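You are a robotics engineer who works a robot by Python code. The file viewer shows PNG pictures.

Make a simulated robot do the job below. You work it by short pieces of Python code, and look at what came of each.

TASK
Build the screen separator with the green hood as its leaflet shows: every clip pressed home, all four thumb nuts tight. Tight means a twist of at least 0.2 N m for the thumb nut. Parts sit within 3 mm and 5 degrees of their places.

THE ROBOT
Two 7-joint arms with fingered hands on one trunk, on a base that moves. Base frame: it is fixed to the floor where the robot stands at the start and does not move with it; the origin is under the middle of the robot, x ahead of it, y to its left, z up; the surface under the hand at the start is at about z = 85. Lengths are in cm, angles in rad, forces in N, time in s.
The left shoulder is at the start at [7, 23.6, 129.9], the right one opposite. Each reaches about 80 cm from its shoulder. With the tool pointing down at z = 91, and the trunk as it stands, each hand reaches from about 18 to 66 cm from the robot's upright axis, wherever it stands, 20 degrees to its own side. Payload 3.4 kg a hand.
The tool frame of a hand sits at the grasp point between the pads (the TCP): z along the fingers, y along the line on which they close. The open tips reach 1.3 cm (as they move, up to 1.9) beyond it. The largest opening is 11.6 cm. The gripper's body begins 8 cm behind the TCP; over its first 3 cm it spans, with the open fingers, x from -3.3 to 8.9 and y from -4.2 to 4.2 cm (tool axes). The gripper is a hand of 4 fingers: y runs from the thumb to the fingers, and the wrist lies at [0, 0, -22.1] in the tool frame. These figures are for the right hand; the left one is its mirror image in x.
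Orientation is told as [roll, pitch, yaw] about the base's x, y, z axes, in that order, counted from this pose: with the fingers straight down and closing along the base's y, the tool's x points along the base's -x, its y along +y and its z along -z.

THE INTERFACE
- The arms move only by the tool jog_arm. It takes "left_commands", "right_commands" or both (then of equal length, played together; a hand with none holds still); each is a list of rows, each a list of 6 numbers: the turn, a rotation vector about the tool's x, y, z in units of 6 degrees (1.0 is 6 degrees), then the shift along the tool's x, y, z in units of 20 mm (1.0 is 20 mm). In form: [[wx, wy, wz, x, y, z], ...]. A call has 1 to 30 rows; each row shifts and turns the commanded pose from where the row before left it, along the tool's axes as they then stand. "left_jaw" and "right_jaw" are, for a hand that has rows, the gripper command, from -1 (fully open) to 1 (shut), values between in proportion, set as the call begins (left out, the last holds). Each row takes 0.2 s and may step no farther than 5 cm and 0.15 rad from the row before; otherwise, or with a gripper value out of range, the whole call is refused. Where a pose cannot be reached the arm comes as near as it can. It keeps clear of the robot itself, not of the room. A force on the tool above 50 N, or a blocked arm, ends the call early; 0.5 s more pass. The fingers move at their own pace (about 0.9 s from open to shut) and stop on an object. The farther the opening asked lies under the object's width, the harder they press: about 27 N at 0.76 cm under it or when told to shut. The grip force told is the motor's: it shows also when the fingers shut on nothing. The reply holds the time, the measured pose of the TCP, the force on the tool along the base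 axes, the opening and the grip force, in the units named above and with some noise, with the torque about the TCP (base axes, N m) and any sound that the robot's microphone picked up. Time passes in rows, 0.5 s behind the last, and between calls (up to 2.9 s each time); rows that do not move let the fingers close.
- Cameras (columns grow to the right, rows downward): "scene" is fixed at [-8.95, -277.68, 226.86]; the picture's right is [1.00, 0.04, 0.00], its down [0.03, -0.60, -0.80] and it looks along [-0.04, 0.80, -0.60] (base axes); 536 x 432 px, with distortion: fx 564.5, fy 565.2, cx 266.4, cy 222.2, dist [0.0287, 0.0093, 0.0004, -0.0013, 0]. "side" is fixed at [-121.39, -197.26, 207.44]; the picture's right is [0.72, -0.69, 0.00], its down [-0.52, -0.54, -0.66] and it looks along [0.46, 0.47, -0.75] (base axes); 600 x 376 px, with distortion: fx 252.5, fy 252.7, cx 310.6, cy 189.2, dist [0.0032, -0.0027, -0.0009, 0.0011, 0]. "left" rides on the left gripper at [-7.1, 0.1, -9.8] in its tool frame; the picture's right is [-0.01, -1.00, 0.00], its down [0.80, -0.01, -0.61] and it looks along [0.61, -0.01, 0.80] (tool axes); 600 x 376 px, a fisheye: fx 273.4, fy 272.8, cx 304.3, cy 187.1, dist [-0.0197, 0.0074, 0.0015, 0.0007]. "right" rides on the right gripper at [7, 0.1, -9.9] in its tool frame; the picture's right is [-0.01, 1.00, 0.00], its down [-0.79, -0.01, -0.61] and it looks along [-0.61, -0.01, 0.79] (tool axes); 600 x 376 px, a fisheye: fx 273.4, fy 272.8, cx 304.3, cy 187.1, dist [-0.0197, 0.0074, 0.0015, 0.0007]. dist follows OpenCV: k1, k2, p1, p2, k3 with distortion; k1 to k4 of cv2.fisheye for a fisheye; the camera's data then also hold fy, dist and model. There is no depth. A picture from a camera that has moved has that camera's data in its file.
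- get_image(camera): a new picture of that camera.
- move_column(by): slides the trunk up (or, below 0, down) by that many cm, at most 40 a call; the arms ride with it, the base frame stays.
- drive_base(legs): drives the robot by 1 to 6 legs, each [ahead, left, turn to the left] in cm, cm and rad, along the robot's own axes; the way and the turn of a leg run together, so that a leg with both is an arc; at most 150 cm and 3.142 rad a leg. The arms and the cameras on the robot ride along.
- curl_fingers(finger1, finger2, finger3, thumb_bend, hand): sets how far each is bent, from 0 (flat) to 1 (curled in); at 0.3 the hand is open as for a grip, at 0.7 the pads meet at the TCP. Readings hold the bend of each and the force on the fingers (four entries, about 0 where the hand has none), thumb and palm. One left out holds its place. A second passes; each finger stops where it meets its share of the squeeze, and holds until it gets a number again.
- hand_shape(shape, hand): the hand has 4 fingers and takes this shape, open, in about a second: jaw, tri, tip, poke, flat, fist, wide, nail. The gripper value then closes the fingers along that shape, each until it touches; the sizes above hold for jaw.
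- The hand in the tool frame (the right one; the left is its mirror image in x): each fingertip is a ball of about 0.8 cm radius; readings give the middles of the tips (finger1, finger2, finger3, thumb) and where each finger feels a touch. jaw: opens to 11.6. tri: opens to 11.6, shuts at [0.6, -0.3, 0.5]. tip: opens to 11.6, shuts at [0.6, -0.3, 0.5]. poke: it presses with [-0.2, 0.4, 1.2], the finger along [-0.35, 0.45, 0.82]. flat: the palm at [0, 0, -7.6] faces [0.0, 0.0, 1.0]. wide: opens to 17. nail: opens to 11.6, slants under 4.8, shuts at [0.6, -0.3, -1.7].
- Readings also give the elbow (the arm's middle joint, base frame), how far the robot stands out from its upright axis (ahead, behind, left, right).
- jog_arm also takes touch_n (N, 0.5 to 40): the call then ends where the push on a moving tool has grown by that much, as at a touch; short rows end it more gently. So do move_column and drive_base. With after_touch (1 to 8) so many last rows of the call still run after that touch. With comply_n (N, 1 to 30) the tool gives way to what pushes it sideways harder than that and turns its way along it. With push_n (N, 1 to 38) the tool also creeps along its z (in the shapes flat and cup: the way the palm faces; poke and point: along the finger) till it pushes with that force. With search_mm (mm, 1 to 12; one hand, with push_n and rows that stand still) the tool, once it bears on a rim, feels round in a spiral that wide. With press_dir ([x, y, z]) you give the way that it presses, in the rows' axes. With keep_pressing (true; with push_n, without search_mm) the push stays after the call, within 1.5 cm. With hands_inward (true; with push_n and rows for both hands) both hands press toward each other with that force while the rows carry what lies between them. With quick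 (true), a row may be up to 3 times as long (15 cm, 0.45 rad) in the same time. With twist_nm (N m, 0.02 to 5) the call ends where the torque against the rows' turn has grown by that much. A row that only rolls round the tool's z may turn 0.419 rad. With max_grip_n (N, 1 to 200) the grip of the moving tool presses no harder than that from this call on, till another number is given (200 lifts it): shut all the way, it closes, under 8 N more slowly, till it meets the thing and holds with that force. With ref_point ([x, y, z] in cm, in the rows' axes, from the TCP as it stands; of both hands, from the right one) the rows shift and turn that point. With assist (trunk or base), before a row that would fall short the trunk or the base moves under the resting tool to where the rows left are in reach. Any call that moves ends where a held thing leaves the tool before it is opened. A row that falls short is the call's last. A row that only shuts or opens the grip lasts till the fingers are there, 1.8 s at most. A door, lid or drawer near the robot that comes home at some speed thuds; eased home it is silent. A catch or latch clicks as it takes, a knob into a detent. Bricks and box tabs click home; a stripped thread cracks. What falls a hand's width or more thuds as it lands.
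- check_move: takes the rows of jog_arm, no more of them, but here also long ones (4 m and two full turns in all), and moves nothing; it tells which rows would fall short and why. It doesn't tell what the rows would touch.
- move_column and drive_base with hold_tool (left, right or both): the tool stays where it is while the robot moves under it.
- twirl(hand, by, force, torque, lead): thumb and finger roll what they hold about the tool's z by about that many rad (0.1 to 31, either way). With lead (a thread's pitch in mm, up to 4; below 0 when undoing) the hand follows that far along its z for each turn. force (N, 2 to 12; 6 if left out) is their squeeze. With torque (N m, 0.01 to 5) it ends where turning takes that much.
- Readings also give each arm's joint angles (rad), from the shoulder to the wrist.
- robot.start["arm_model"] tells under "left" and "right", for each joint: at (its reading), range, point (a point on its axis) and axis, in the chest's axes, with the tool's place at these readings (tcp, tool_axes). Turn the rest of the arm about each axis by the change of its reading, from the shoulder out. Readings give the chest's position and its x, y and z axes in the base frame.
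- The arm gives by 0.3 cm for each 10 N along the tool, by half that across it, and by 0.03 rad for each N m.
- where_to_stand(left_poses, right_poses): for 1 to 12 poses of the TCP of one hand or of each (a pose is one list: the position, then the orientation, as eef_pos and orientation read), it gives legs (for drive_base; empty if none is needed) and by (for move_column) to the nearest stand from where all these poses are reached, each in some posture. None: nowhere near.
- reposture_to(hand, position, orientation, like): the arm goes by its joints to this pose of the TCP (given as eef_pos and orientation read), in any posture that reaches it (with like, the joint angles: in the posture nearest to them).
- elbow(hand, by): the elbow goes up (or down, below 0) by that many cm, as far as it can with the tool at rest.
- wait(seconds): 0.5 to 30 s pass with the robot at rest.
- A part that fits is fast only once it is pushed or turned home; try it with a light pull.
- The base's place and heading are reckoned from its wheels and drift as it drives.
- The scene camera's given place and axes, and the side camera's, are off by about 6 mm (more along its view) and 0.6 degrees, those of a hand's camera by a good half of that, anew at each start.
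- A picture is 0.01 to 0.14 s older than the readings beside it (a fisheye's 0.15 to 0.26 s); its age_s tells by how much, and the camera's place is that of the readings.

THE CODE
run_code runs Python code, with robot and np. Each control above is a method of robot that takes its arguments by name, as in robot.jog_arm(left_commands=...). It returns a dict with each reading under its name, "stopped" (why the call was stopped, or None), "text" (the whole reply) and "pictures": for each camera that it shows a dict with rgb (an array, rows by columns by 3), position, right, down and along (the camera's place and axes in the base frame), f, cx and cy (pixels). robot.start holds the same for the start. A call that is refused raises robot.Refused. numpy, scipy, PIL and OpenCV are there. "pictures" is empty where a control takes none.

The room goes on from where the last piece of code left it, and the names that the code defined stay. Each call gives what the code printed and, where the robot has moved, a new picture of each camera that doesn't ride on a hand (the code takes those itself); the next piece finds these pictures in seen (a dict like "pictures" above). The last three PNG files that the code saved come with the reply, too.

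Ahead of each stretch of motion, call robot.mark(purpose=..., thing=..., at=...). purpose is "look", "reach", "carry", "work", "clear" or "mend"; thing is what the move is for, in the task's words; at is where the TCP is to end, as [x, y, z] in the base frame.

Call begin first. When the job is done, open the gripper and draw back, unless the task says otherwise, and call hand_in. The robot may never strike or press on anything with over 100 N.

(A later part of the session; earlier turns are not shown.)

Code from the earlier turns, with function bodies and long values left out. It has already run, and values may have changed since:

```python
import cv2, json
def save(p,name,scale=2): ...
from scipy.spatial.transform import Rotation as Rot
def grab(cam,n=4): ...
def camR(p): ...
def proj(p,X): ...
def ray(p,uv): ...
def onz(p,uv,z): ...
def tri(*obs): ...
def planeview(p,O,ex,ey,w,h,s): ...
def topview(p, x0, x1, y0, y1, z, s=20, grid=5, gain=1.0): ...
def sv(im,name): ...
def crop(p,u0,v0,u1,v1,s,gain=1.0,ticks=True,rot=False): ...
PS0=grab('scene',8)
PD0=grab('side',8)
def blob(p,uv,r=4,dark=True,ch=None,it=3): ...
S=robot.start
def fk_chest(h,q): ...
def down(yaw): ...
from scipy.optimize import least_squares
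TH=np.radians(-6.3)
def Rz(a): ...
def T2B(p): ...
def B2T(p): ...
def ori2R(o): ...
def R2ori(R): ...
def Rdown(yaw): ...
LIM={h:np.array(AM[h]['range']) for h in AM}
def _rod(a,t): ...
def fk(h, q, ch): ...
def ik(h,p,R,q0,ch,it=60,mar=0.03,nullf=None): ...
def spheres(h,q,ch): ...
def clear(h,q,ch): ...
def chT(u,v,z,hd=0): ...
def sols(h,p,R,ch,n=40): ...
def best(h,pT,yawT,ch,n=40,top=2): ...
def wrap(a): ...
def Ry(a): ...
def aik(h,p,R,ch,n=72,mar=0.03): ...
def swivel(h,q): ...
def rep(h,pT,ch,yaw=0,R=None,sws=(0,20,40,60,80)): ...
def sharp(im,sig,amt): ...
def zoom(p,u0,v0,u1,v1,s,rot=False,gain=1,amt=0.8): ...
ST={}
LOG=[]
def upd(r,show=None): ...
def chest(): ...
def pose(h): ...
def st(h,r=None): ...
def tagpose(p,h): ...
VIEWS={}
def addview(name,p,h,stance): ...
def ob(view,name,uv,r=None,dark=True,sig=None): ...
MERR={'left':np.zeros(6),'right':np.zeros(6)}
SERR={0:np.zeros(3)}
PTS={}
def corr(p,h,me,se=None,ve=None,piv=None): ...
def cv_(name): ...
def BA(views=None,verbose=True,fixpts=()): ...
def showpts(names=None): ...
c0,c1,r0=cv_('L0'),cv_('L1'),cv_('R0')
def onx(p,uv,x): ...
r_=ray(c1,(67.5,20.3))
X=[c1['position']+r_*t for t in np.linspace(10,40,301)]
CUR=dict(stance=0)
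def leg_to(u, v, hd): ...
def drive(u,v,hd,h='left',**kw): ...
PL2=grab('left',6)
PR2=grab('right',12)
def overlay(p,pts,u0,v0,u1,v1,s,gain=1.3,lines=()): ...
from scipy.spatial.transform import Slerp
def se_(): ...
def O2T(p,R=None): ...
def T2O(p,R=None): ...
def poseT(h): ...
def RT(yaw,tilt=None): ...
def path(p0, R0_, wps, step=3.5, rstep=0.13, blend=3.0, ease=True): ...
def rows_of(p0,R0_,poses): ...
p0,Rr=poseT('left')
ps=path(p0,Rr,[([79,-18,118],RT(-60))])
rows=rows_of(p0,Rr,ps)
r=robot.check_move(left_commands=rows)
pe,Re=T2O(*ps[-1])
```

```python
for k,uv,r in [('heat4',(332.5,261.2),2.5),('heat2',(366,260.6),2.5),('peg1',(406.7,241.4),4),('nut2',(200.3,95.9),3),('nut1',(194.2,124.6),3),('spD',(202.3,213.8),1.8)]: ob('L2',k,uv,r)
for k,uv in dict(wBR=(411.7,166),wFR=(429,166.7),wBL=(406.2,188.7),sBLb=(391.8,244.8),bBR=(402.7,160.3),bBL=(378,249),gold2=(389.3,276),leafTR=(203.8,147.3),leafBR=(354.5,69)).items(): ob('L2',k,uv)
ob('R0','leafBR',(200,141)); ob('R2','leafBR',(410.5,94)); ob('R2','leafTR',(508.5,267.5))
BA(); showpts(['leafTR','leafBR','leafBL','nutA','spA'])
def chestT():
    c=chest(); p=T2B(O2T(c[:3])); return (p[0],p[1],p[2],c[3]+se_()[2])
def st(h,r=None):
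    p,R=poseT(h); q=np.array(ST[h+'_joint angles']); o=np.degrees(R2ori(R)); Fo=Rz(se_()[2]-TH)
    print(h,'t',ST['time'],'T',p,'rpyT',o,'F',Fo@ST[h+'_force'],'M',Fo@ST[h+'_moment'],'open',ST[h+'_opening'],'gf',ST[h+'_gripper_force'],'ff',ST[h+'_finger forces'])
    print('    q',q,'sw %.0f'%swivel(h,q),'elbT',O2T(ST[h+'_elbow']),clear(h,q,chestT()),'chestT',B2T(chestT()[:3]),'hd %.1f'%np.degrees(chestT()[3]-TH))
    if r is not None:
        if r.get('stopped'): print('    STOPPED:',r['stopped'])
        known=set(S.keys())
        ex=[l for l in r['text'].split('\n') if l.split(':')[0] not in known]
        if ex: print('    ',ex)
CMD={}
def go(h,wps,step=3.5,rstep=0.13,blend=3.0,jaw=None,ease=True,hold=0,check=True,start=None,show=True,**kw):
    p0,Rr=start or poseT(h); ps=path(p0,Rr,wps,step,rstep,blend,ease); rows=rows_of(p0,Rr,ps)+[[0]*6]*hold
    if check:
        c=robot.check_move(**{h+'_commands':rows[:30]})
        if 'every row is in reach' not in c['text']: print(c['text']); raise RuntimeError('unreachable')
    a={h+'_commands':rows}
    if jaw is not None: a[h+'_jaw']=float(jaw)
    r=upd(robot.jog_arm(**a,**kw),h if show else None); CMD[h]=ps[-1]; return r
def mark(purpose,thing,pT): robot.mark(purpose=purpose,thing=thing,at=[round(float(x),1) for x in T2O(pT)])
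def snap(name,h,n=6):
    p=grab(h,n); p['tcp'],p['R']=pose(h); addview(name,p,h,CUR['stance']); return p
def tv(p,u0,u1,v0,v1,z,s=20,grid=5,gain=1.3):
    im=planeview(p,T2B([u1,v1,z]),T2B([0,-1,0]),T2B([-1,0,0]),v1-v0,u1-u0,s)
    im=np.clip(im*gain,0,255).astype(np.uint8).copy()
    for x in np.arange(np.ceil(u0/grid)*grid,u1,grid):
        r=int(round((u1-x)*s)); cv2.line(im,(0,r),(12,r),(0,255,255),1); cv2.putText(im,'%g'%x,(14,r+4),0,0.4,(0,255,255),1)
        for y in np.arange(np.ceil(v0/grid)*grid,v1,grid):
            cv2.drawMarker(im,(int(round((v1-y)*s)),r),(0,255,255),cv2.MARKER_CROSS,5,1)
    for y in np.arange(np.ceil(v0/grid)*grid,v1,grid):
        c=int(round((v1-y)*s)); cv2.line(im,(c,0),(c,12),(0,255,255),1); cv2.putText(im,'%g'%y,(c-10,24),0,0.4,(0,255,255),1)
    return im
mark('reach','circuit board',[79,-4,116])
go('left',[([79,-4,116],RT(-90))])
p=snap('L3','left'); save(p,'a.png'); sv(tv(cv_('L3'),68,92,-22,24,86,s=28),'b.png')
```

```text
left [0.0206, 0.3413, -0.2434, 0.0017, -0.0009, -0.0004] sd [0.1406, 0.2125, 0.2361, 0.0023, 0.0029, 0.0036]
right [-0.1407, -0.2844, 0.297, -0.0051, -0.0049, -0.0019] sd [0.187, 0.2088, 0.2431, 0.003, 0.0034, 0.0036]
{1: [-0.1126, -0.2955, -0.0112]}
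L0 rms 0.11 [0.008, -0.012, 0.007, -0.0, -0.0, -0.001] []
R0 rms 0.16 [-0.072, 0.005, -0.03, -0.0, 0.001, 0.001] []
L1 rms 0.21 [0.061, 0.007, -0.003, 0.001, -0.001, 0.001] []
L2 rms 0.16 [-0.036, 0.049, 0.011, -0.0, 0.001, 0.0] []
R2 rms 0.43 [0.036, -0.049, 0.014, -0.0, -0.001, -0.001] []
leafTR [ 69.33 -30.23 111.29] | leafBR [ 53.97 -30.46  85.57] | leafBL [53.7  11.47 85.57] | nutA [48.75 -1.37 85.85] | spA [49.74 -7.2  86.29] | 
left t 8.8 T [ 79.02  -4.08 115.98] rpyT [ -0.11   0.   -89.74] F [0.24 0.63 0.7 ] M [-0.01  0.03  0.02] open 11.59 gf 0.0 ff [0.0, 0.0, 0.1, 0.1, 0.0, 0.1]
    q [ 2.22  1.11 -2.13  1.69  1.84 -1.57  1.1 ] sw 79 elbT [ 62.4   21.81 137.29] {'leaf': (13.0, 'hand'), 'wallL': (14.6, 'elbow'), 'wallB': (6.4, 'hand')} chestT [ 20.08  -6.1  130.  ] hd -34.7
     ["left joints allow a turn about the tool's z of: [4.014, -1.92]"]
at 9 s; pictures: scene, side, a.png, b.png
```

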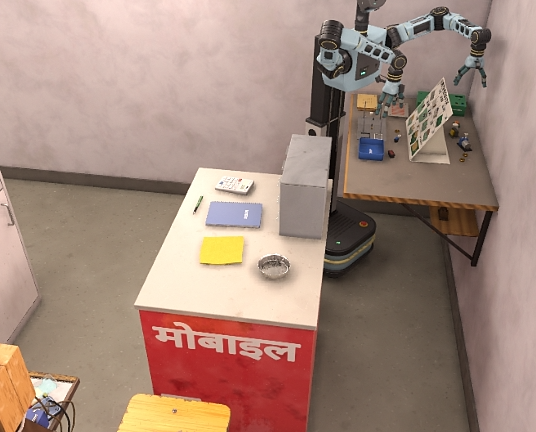

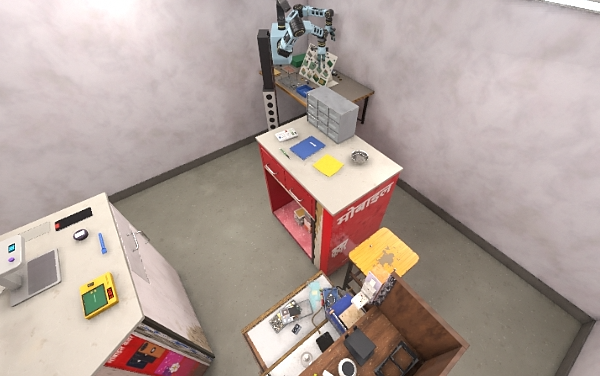

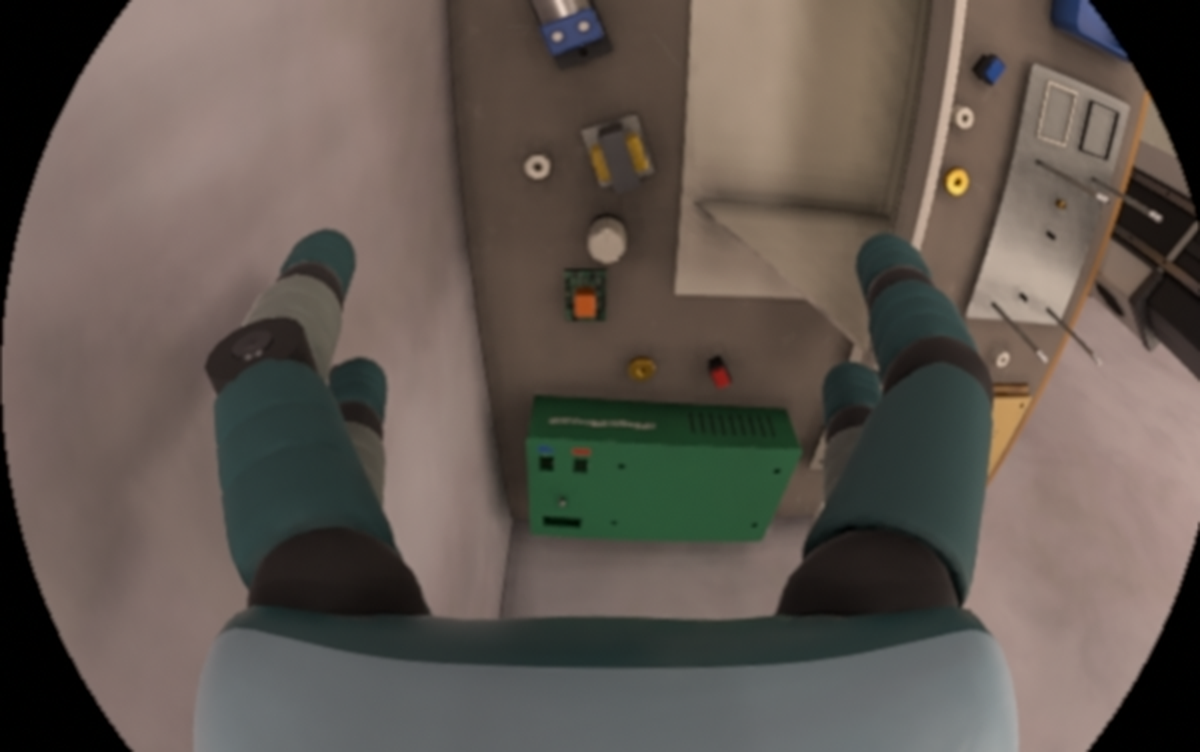

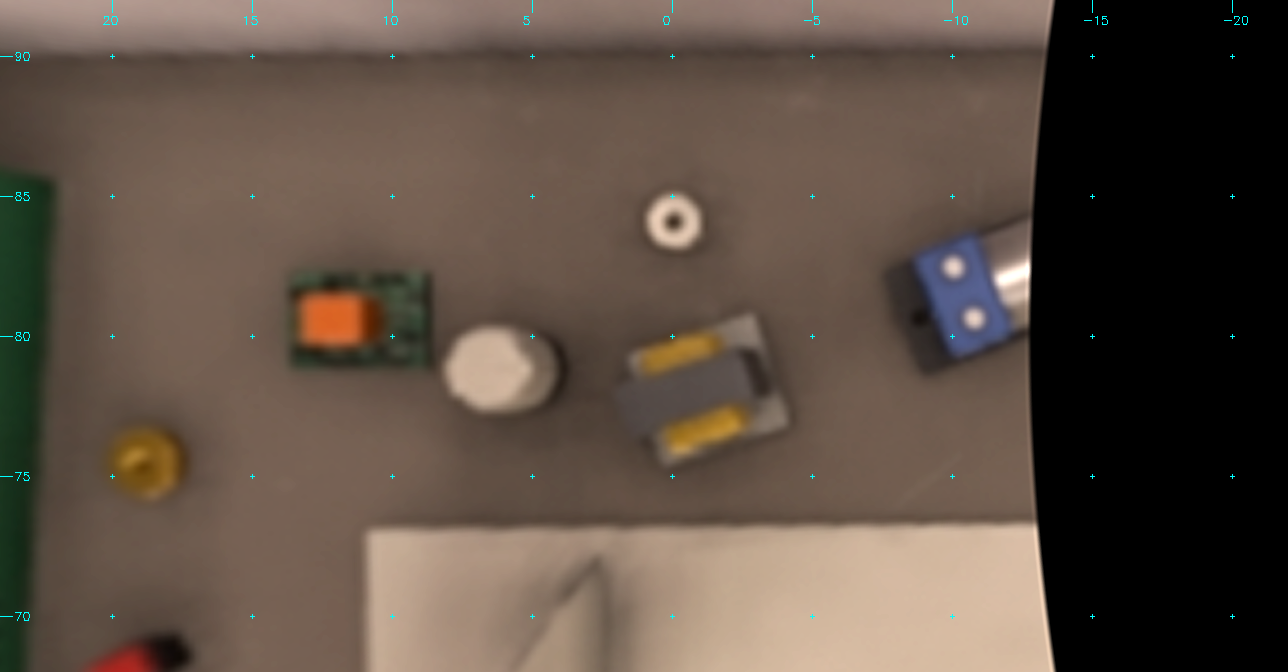

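```python
def auto(view,names,r=None,tol=3):
    c=cv_(view)
    for k in names:
        uv=proj(c,PTS[k]); d=np.linalg.norm(PTS[k]-c['position'])
        ob(view,k,uv,r or max(1.8,0.36*273/d*1.15))
ob('L3','nutA',(478.7,90.5),2.5); ob('L3','spA',(482,58.5),2); ob('L3','spD',(268.5,83),3); ob('L3','spB',(501,179),1.8)
def simq(h,q0,poses,ch,W=None,sub=4):
    q=np.array(q0,float); out=[]
    t,T,_,_=fk(h,q,ch); p0,R0_=poses[0]; dp=t-p0; dR=T@R0_.T
    Wi=np.diag(W if W is not None else np.ones(7))
    for (pa,Ra),(pb,Rb) in zip(poses[:-1],poses[1:]):
        rv=Rot.from_matrix(Rb@Ra.T).as_rotvec()
        for s in np.arange(1,sub+1)/sub:
            p=pa+(pb-pa)*s+dp; R=dR@Rot.from_rotvec(rv*s).as_matrix()@Ra
            for it in range(2):
                t,T,pts,axs=fk(h,q,ch); e=np.r_[(p-t)/100,Rot.from_matrix(R@T.T).as_rotvec()]
                J=np.vstack([np.cross(axs,t-pts).T/100,axs.T]); Wl=Wi.copy()
                for k in range(3):
                    dq=Wl@J.T@np.linalg.solve(J@Wl@J.T+1e-7*np.eye(6),e)
                    bad=((q+dq<LIM[h][:,0]+.02)&(dq<0))|((q+dq>LIM[h][:,1]-.02)&(dq>0))
                    if not bad.any(): break
                    Wl[bad,bad]=0
                q=q+dq
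        out.append(q.copy())
    return out
a=LOG[-2]; p0,Rr=O2T(a['left_eef_pos'],ori2R(a['left_orientation']))
ps=[(p0,Rr)]+path(p0,Rr,[([79,-4,116],RT(-90))]); psB=[(T2B(p),Rz(TH)@R) for p,R in ps]
print(simq('left',a['left_joint angles'],psB,chestT())[-1],ST['left_joint angles'])
sv(overlay(cv_('L3'),PTS,470,20,580,200,6),'a.png')
sv(crop(PL2 if 0 else VIEWS['L3']['p'],245,0,375,200,6,1.5),'b.png')
sv(crop(VIEWS['L3']['p'],255,170,410,280,8,1.5),'c.png')
```

```text
[ 2.33  1.08 -2.28  1.69  1.9  -1.52  1.08] [2.218, 1.114, -2.133, 1.688, 1.841, -1.571, 1.105]
at 9 s; pictures: a.png, b.png, c.png
```

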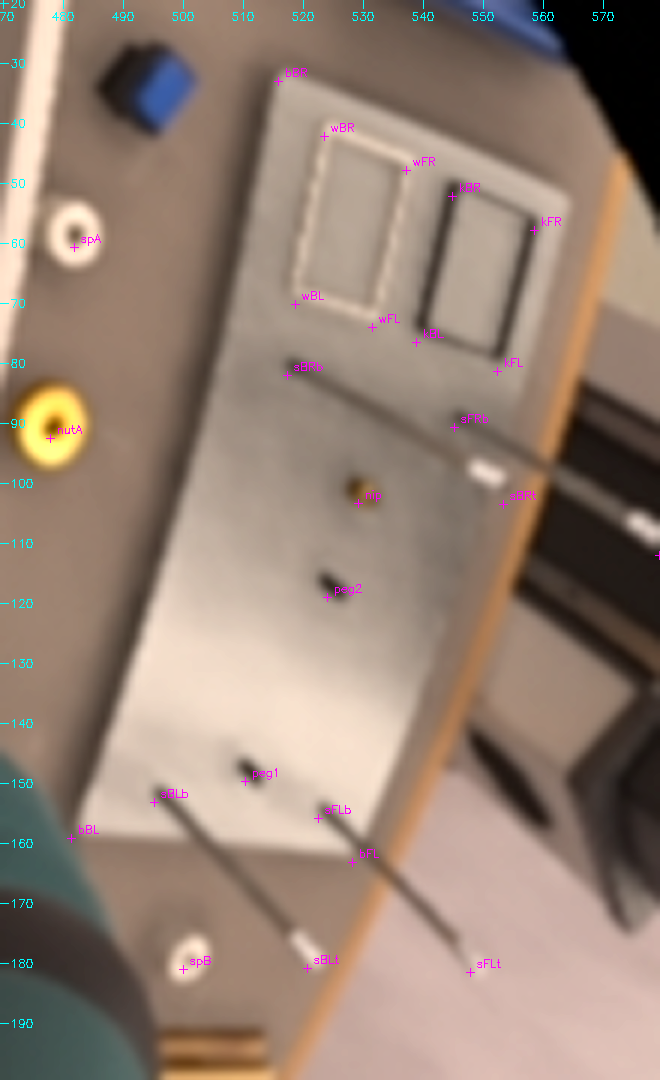

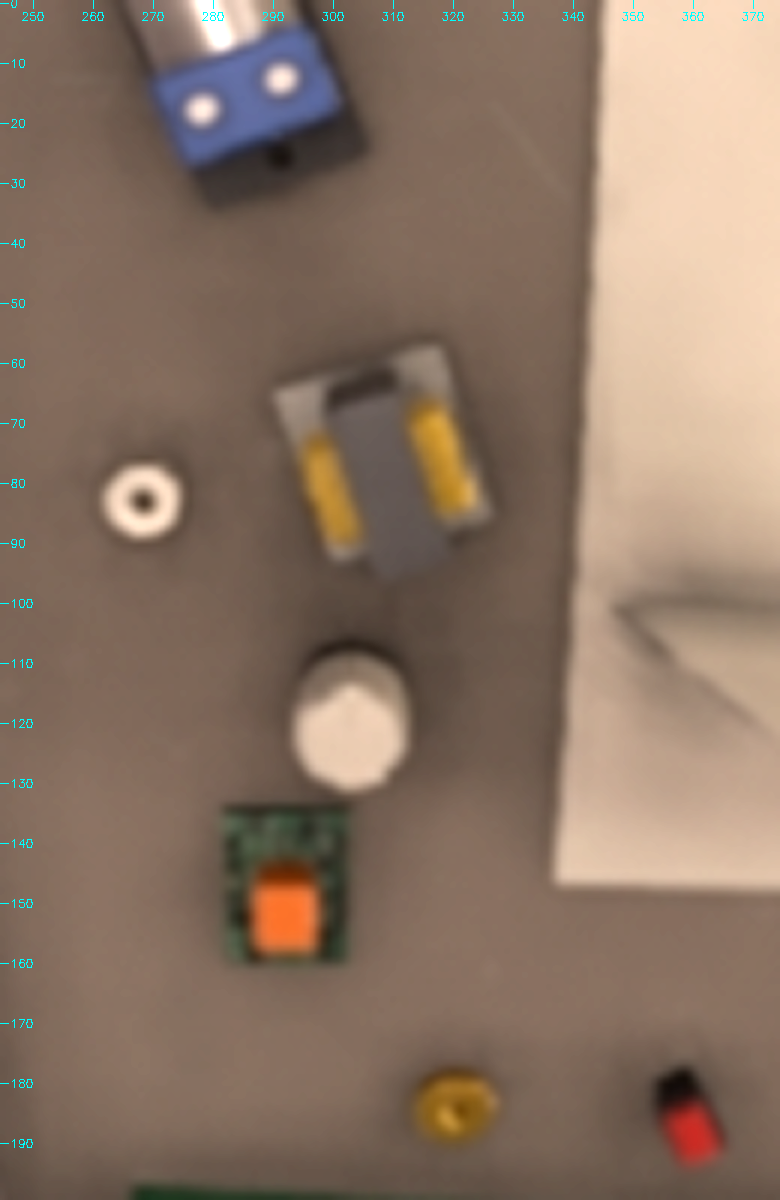

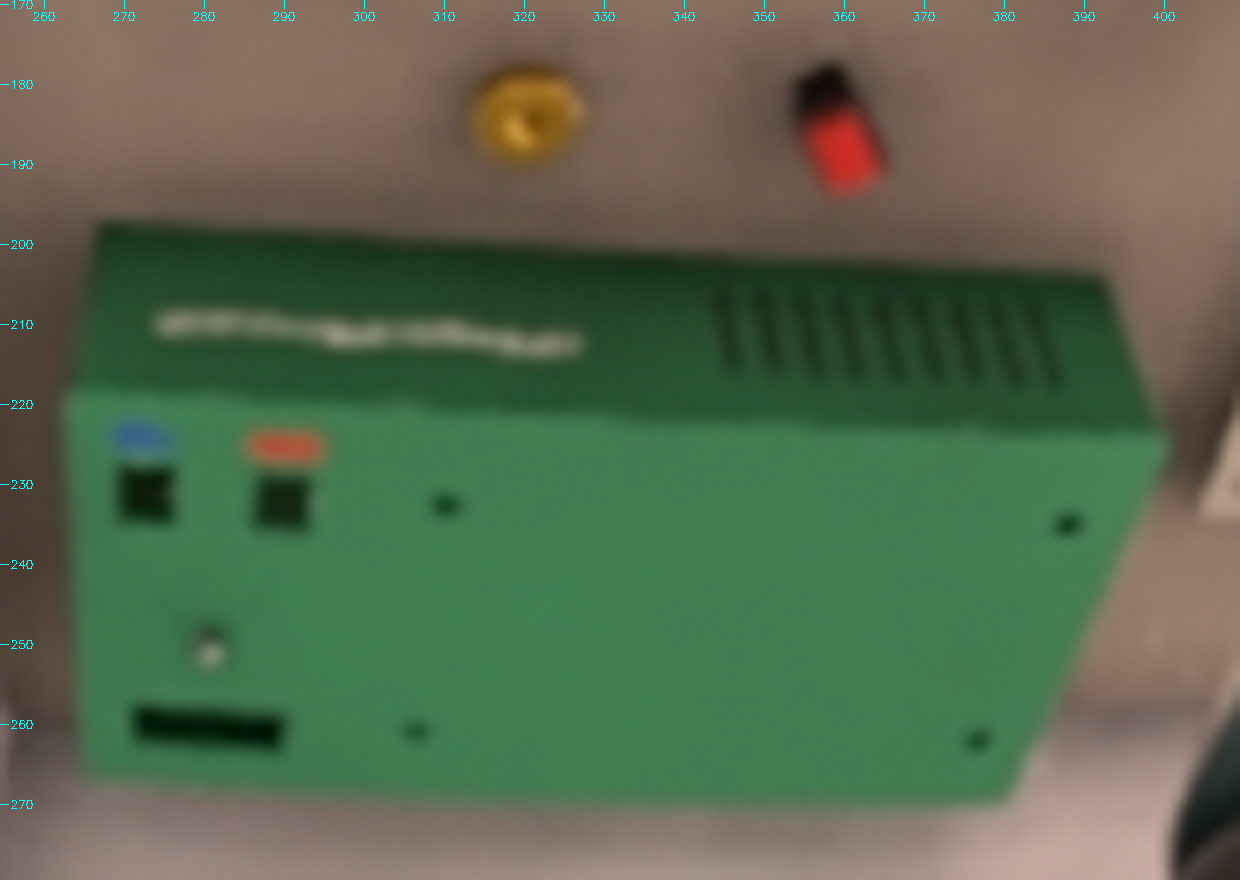

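```python
for k,uv,r in [('peg1',(510.8,148),4),('peg2',(524.6,117.2),4),('hFR',(310.3,232.6),3.5),('hBR',(306.4,260.9),3.5),('hFL',(387.9,235),3.5),('hBL',(376.6,262),3.5)]: ob('L3',k,uv,r)
for k,uv in dict(bBR=(516.5,31),bFR=(564.5,53),bBL=(482,158),bFL=(529.3,162),wBR=(524,40),wFR=(537.6,46),wBL=(518.8,68.3),wFL=(532,72.2),kBR=(545.2,50.2),kFR=(558.7,56),kBL=(539.4,74.4),kFL=(552.6,79.2),sBRb=(518.4,80.3),sFRb=(546.3,89),sBLb=(496.2,151.7),sFLb=(523.6,154.4),nip=(529.8,101.4),nut3=(320.9,184.5),hcFL=(400.8,223.6),hcBR=(264.8,266.8),hbFL=(393,203.5),shaft=(280.8,251.2)).items(): ob('L3',k,uv)
ob('L1','hFR',(96,62.6),3); ob('L1','hBR',(81,102),3); ob('L1','hFL',(160,113.5)); ob('L1','hcFL',(177.5,107),sig=1); ob('L1','hcBR',(49.5,89),sig=1); ob('L1','hbFL',(190.5,95.5),sig=1); ob('L1','shaft',(65.3,71.3))
ob('L3','pn1',(278.3,17.6),4,False); ob('L3','pn2',(291.3,12.6),4,False); ob('L2','pn1',(195.6,186.4),2.5,False); ob('L2','pn2',(202.7,184),2.5,False)
BA(); showpts()
mark('reach','circuit board',[80.6,11,87])
r=upd(robot.hand_shape(shape='tip',hand='left'),'left'); print(ST['left_fingertips'],ST['left_bend'])
save(grab('left',2),'a.png')
```

```text
left [0.2119, 0.4494, -0.2244, 0.0011, 0.0026, -0.0026] sd [0.1182, 0.2046, 0.2315, 0.0017, 0.002, 0.0026]
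right [0.0004, -0.3543, 0.2978, -0.0036, -0.0037, -0.0052] sd [0.1489, 0.2152, 0.2454, 0.0028, 0.0028, 0.0027]
{1: [-0.2877, -0.0371, -0.0127]}
L0 rms 0.12 [0.009, -0.025, 0.046, -0.001, 0.0, -0.0] []
R0 rms 0.17 [-0.077, 0.014, -0.032, -0.0, 0.001, 0.001] []
L1 rms 0.24 [0.063, 0.011, -0.022, 0.001, -0.001, 0.001] [('sFLt', [-0.1, -1.2])]
L2 rms 0.14 [-0.023, 0.011, 0.02, -0.0, 0.001, 0.001] []
R2 rms 0.42 [0.035, -0.051, 0.014, -0.0, -0.001, -0.001] []
L3 rms 0.11 [-0.012, 0.038, -0.026, -0.0, 0.0, -0.001] []
gold1 [36.94 38.96 86.8 ] | gold2 [37.12 23.63 86.79] | gold3 [28.38 23.53 86.82] | gold4 [28.17 38.87 86.81] | heat1 [45.66 31.63 86.48] | heat2 [45.27 16.29 86.46] | nutA [48.65 -1.34 86.14] | spA [49.62 -7.11 86.56] | spB [35.16 17.   86.53] | spC [41.39 37.42 86.51] | heat3 [54.4  31.38 86.47] | heat4 [54.03 16.07 86.46] | peg1 [36.24  8.96 86.7 ] | bBL [42.85 12.08 86.1 ] | bFL [28.01 12.04 86.33] | sBLb [39.82 10.33 86.27] | sFLb [31.04 10.33 86.29] | sFLt [31.03 10.25 95.72] | leafBL [53.62 11.41 85.86] | peg2 [35.45  1.79 86.7 ] | wBL [40.74 -7.32 86.63] | wBR [ 40.76 -12.64  86.42] | wFR [ 36.91 -12.61  86.45] | wFL [36.88 -7.37 86.5 ] | kBL [34.47 -7.4  86.38] | kBR [ 34.5  -12.42  86.45] | kFR [ 30.07 -12.48  86.56] | kFL [30.03 -7.42 86.46] | nip [35.45 -1.64 86.72] | sBLt [39.73 10.33 95.7 ] | sFRb [31.06 -5.02 86.25] | sFRt [31.11 -4.98 96.1 ] | sBRb [39.82 -5.01 86.24] | sBRt [39.82 -4.99 96.15] | bBR [ 42.89 -13.76  86.28] | leafBR [ 53.7  -30.23  85.87] | leafTR [ 68.93 -30.05 111.41] | bFR [ 28.3  -13.62  86.52] | hFR [77.09 26.54 91.21] | hBR [77.66 35.31 91.19] | hFL [61.93 27.26 91.47] | hcFL [59.88 24.52 91.14] | hcBR [86.68 37.63 91.26] | hbFL [59.86 24.81 84.95] | shaft [82.79 31.16 92.  ] | spD [83.69  0.02 86.66] | pn1 [81.75 -9.89 89.83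] | pn2 [ 80.1  -10.55  89.86] | 
left t 9.7 T [ 78.8   -3.9  115.98] rpyT [ -0.11   0.   -89.94] F [-0.21  0.08  0.2 ] M [ 0.   -0.01  0.01] open 11.59 gf 0.0 ff [0.0, 0.0, 0.1, 0.0, 0.0, 0.0]
    q [ 2.22  1.11 -2.13  1.69  1.84 -1.57  1.1 ] sw 79 elbT [ 62.23  22.01 137.29] {'leaf': (12.9, 'hand'), 'wallL': (14.4, 'elbow'), 'wallB': (6.6, 'hand')} chestT [ 19.87  -5.82 130.  ] hd -34.8
[[-1.88, 6.59, 0.53], [1.93, 6.59, 0.58], [1.94, -6.56, 0.53], [-1.87, -6.59, 0.51]] [0.3, 0.3, 0.3, 0.3]
at 10 s; pictures: scene, side, a.png
```

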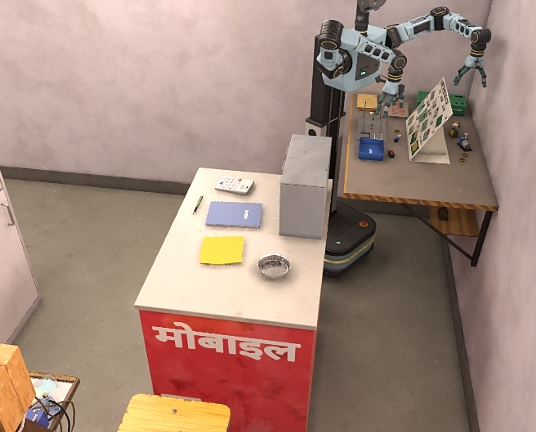

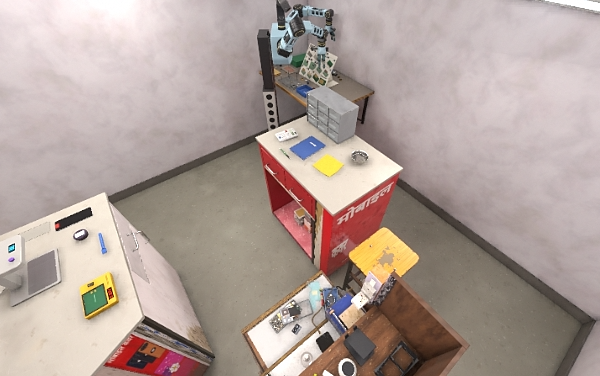

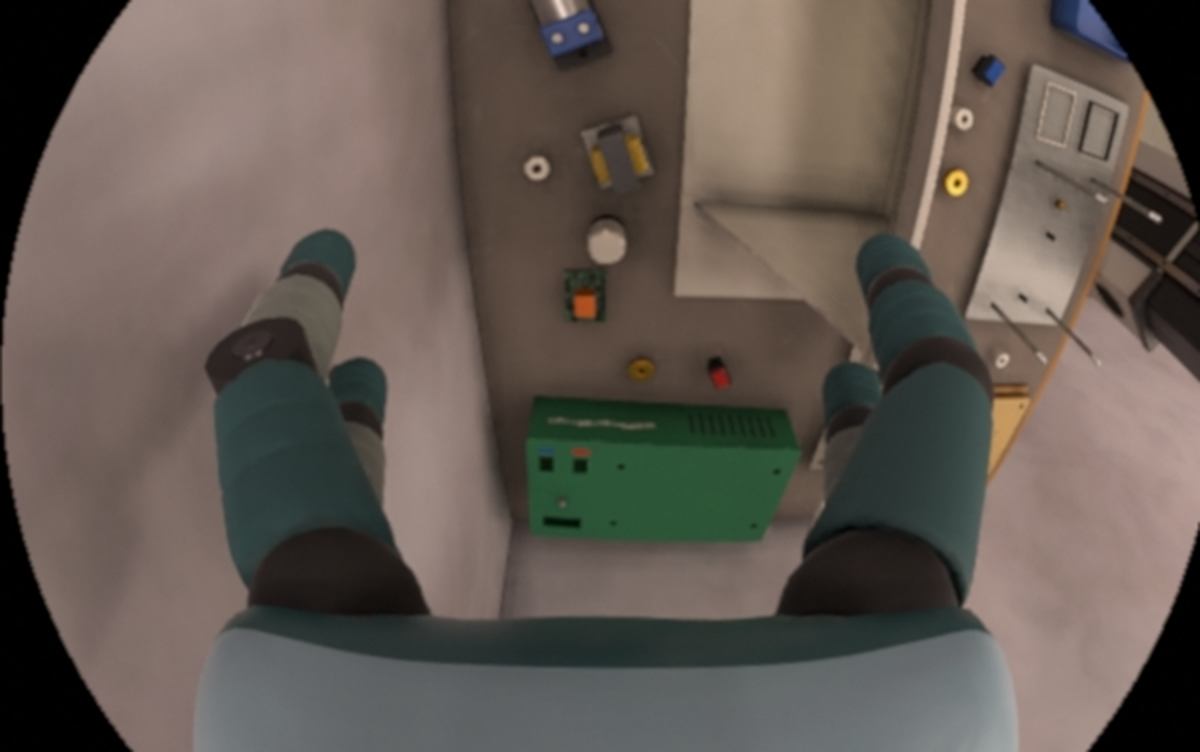

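```python
def jw(op): return float(np.clip(1-2*op/11.6,-1,1))
def predict(h,wps,**kw):
    p0,Rr=poseT(h); ps=[(p0,Rr)]+path(p0,Rr,wps,**kw); psB=[(T2B(p),Rz(TH)@R) for p,R in ps]
    qs=simq(h,ST[h+'_joint angles'],psB,chestT())
    cl=[clear(h,q,chestT()) for q in qs]
    print('pred q',qs[-1],'sw %.0f'%swivel(h,qs[-1]),{k:min(c[k] for c in cl) for k in cl[0]})
    return qs
predict('left',[([80.5,10.5,98],RT(-90)),([80.5,10.5,87],RT(-90))])
go('left',[([80.3,6,110],RT(-90)),([80.5,10.3,97],RT(-90))],jaw=jw(4.5))
print(ST['left_fingertips'],ST['left_bend'])
p=snap('L4','left'); save(p,'a.png')
```

```text
pred q [ 1.71  1.25 -2.45  1.5   1.69 -0.83  0.79] sw 56 {'leaf': (3.3, 'fore'), 'wallL': (7.4, 'elbow'), 'wallB': (4.9, 'hand')}
left t 11.9 T [80.6  10.21 96.98] rpyT [ -0.11   0.   -89.94] F [-0.02  0.2   0.6 ] M [ 0.02 -0.03  0.  ] open 4.46 gf 0.0 ff [0.0, 0.0, 0.0, 0.0, 0.0, 0.0]
    q [ 1.93  1.47 -2.27  1.68  1.57 -1.22  0.81] sw 76 elbT [ 58.43  28.81 129.61] {'leaf': (6.6, 'hand'), 'wallL': (7.5, 'elbow'), 'wallB': (4.7, 'hand')} chestT [ 19.92  -5.74 129.67] hd -34.8
     ["left joints allow a turn about the tool's z of: [3.665, -2.094]"]
[[-1.92, 3.12, 0.34], [1.91, 3.11, 0.3], [1.95, -2.96, 0.5], [-1.87, -2.97, 0.46]] [0.55, 0.55, 0.55, 0.55]
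at 12 s; pictures: scene, side, a.png
```

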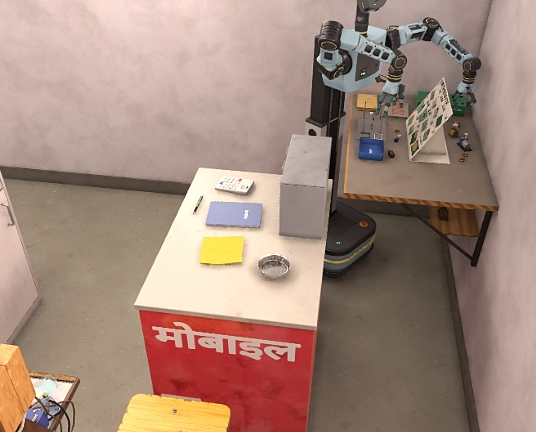

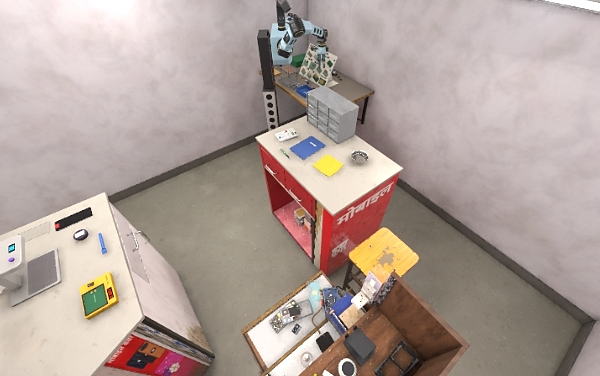

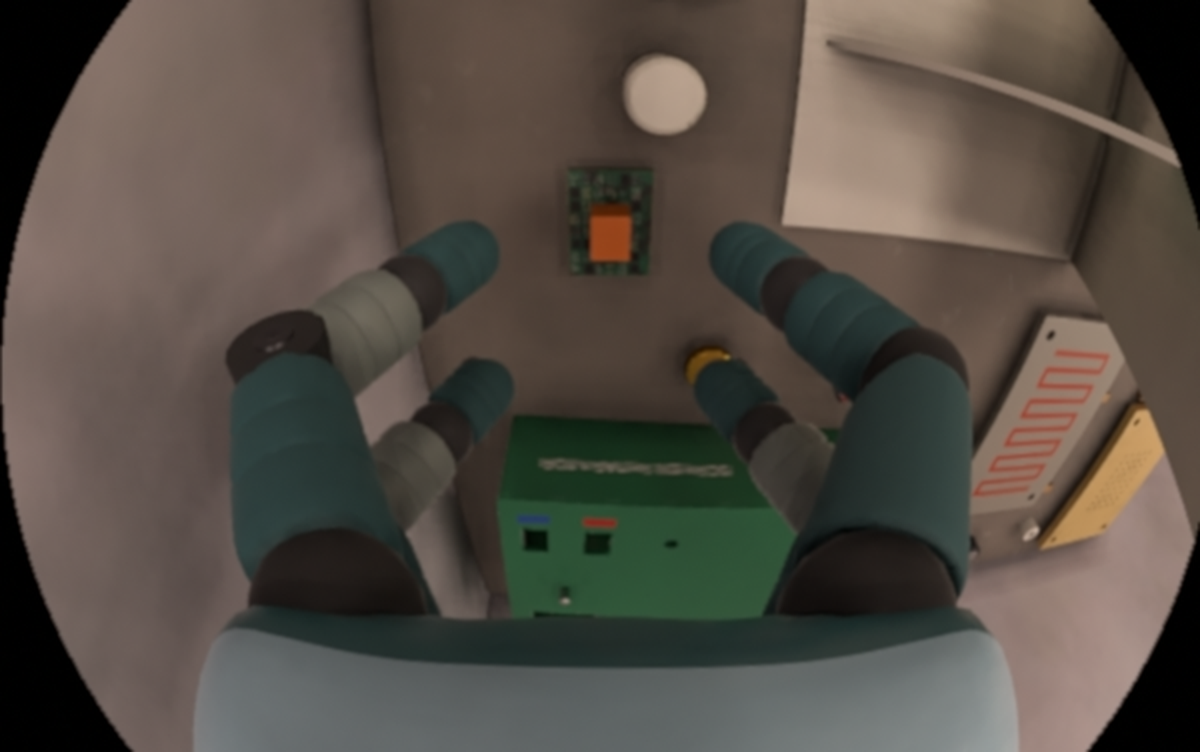

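```python
p=VIEWS['L4']['p']
sv(crop(p,270,15,370,150,9,1.6),'a.png')
sv(overlay(cv_('L4'),PTS,240,140,590,315,4,1.5),'b.png')
sv(crop(VIEWS['L3']['p'],270,100,330,170,14,1.6),'c.png')
```

```text
at 12 s; pictures: a.png, b.png, c.png
```

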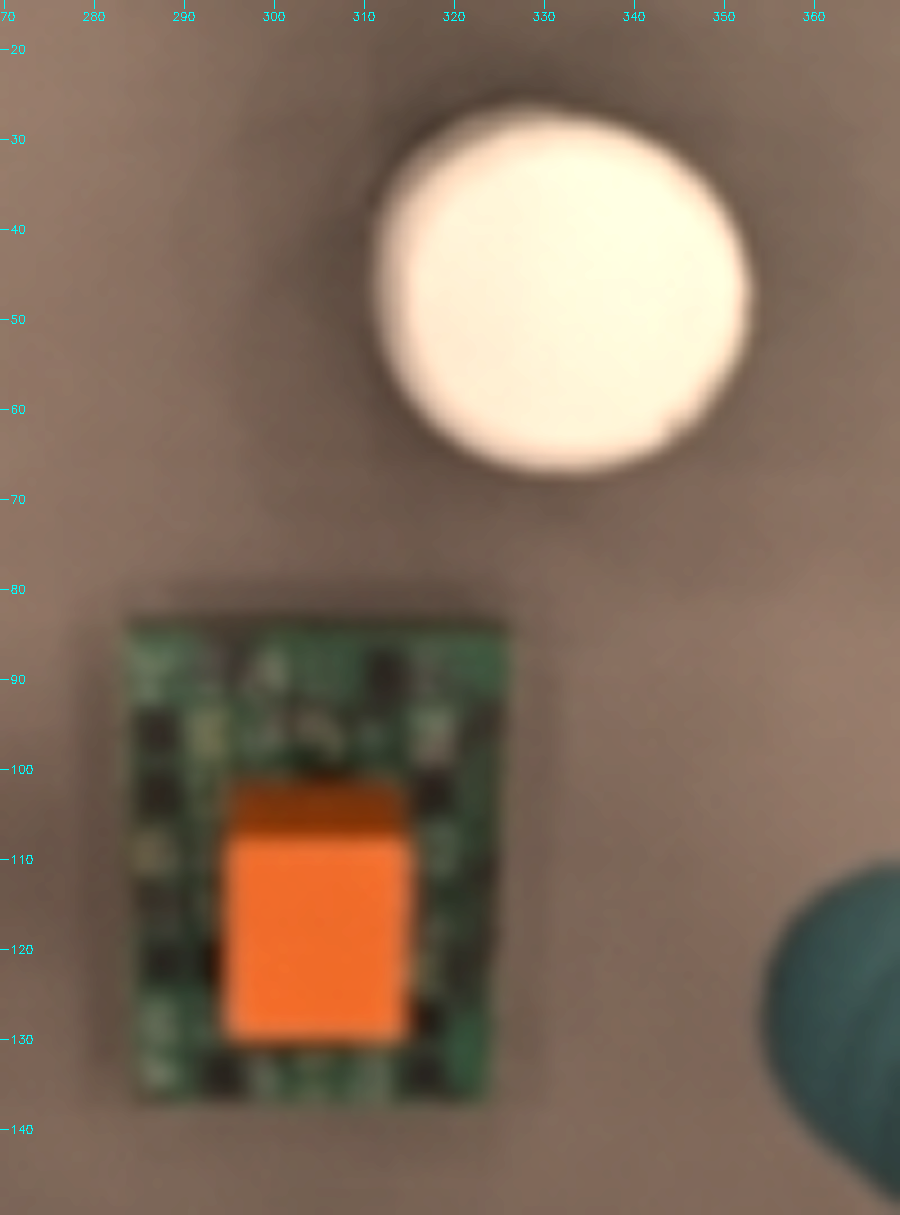

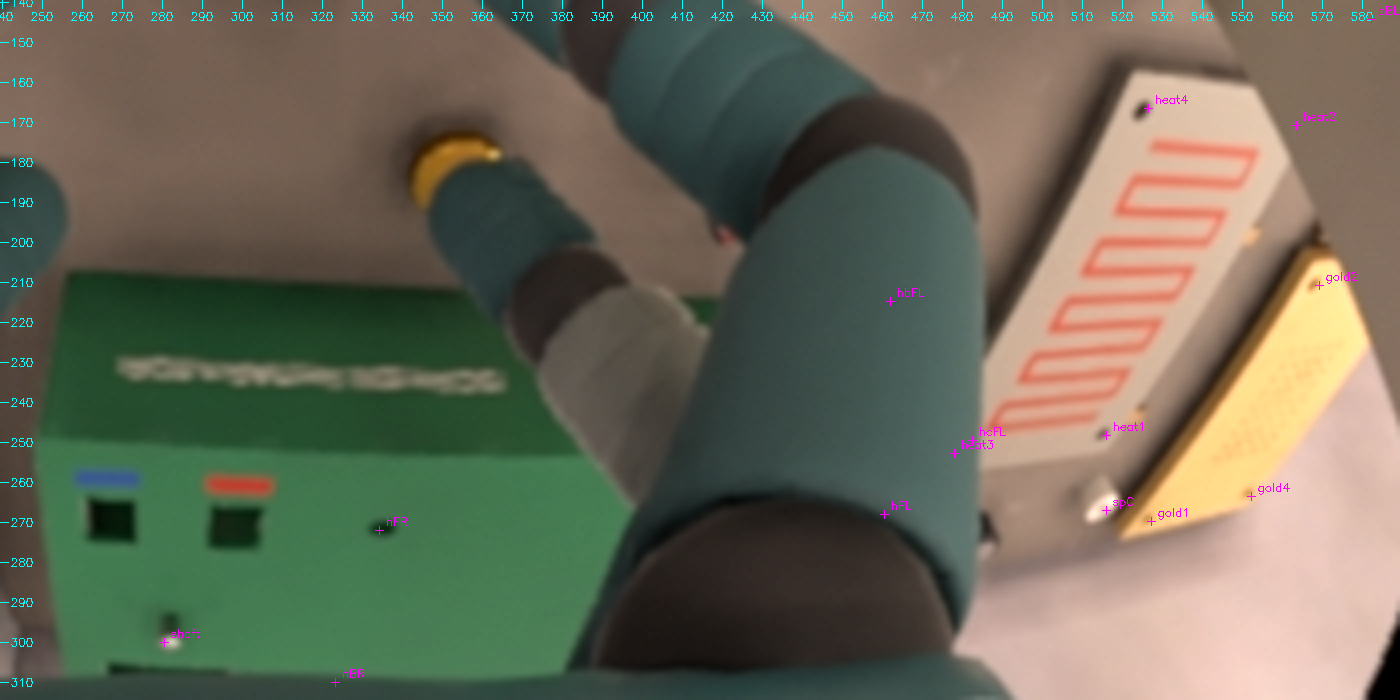

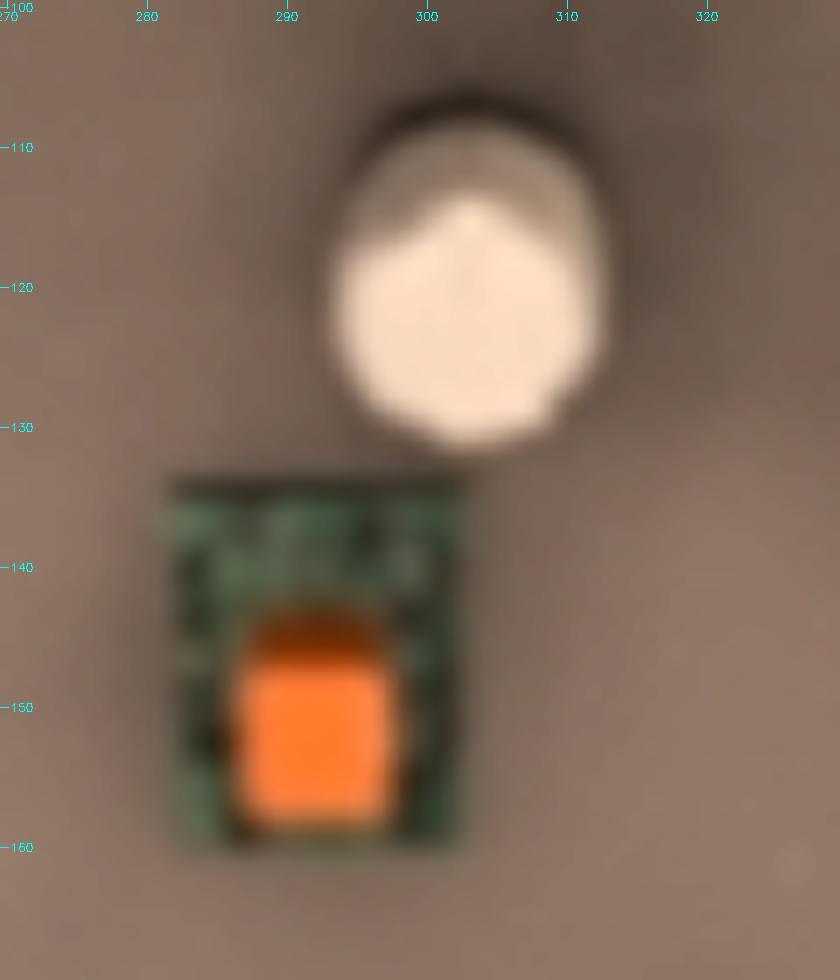

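```python
from scipy.ndimage import map_coordinates, gaussian_filter1d
def edges(p,P2,N2,hw=3,ch=None,sign=0):
    g=p['rgb'].astype(float); t=np.arange(-hw,hw+.01,.1); out=[]; mags=[]
    for a,n in zip(P2,N2):
        xy=a[None]+t[:,None]*n[None]
        pr=np.stack([map_coordinates(g[...,c],[xy[:,1],xy[:,0]],order=1,mode='nearest') for c in range(3)],1)
        d=gaussian_filter1d(pr,7,axis=0,order=1,mode='nearest')*10
        m=np.linalg.norm(d,axis=1) if ch is None else (d@np.array(ch,float))*(sign or 1)
        i=np.argmax(m); out.append(a+t[i]*n); mags.append(m[i])
    return np.array(out),np.array(mags)
def tipfit(p,c,r,a0,a1):
    c=np.array(c,float)
    for it in range(3):
        a=np.radians(np.linspace(a0,a1,25)); N=np.c_[np.cos(a),np.sin(a)]
        E,m=edges(p,c+r*N,N,3,ch=(1,-.7,0))
        rs=np.array([ray(p,e) for e in E])
        s=least_squares(lambda x:(np.arccos(np.clip(rs@ray(p,x[:2]),-1,1))-x[2])*273,[c[0],c[1],r/273],loss='soft_l1',f_scale=.3)
        c=s.x[:2]; r=np.mean(np.linalg.norm(E-c,axis=1))
    return c,s.x[2],np.sqrt(np.mean(s.fun**2))
p4=VIEWS['L4']['p']; p3=VIEWS['L3']['p']
T4=[(0,(233,127),16.5,-100,50),(3,(371,127.5),16.5,130,280),(1,(242,193.5),14,-100,30),(2,(361,194),14,100,170)]
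tips4=np.array(ST['left_fingertips']); tips0=np.array(S['left_fingertips'])
CM={'left':(np.array([-7.08,0.03,-9.79]),None)}
def tool2px(view,X,c=None):
    V=VIEWS[view]; c=c or cv_(view); return None
TIPOBS=[]
for pp,tt,lst in [(p4,tips4,T4),(VIEWS['L1']['p'],tips0,[(0,(162,130),15,-150,20),(3,(443,132),15,170,330),(1,(179,193),13,-150,10),(2,(425,195),13,170,330)])]:
    for i,c,r,a0,a1 in lst:
        c2,ar,e=tipfit(pp,c,r,a0,a1); 
        Xo=p4['tcp']+p4['R']@tt[i]; d=np.linalg.norm(Xo-p4['position'])
        cc=corr(p4,'left',MERR['left'])
        print(i,c2,'nominal',proj(p4,Xo),'corr',proj(cc,Xo),'radius %.3f'%(np.sin(ar)*d),'rms %.2f'%e); TIPOBS.append(('left',tt[i],c2))
print(p4['R'].T@(p4['position']-p4['tcp']),np.round(camR(p4)@p4['R'],4).tolist())
print(p3['R'].T@(p3['position']-p3['tcp']),np.round(camR(p3)@p3['R'],4).tolist())
```

```text
0 [231.81 127.34] nominal [227.86 137.49] corr [225.56 128.42] radius 0.748 rms 0.15
3 [371.4  127.75] nominal [371.5  138.24] corr [365.8  128.48] radius 0.743 rms 0.10
1 [241.62 193.91] nominal [239.18 206.41] corr [236.87 197.17] radius 0.749 rms 0.10
2 [366.53 192.22] nominal [359.85 205.38] corr [355.75 195.98] radius 1.025 rms 0.59
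0 [164.68 131.03] nominal [159.57 139.45] corr [159.33 131.36] radius 0.626 rms 1.30
3 [443.67 133.94] nominal [444.47 142.07] corr [438.48 132.54] radius 0.813 rms 0.81
1 [178.58 193.52] nominal [179.06 201.7 ] corr [178.11 193.31] radius 0.826 rms 0.41
2 [424.72 194.88] nominal [423.75 204.37] corr [419.48 195.38] radius 0.777 rms 0.15
[-7.01 -0.05 -9.75] [[-0.0106, -0.9999, -0.0009], [0.7947, -0.0079, -0.6069], [0.6069, -0.0071, 0.7948]]
[-7.21 -0.12 -9.72] [[-0.0097, -1.0, 0.0015], [0.7951, -0.0086, -0.6064], [0.6063, -0.0047, 0.7952]]
at 12 s; pictures: none, as the robot has not moved
```

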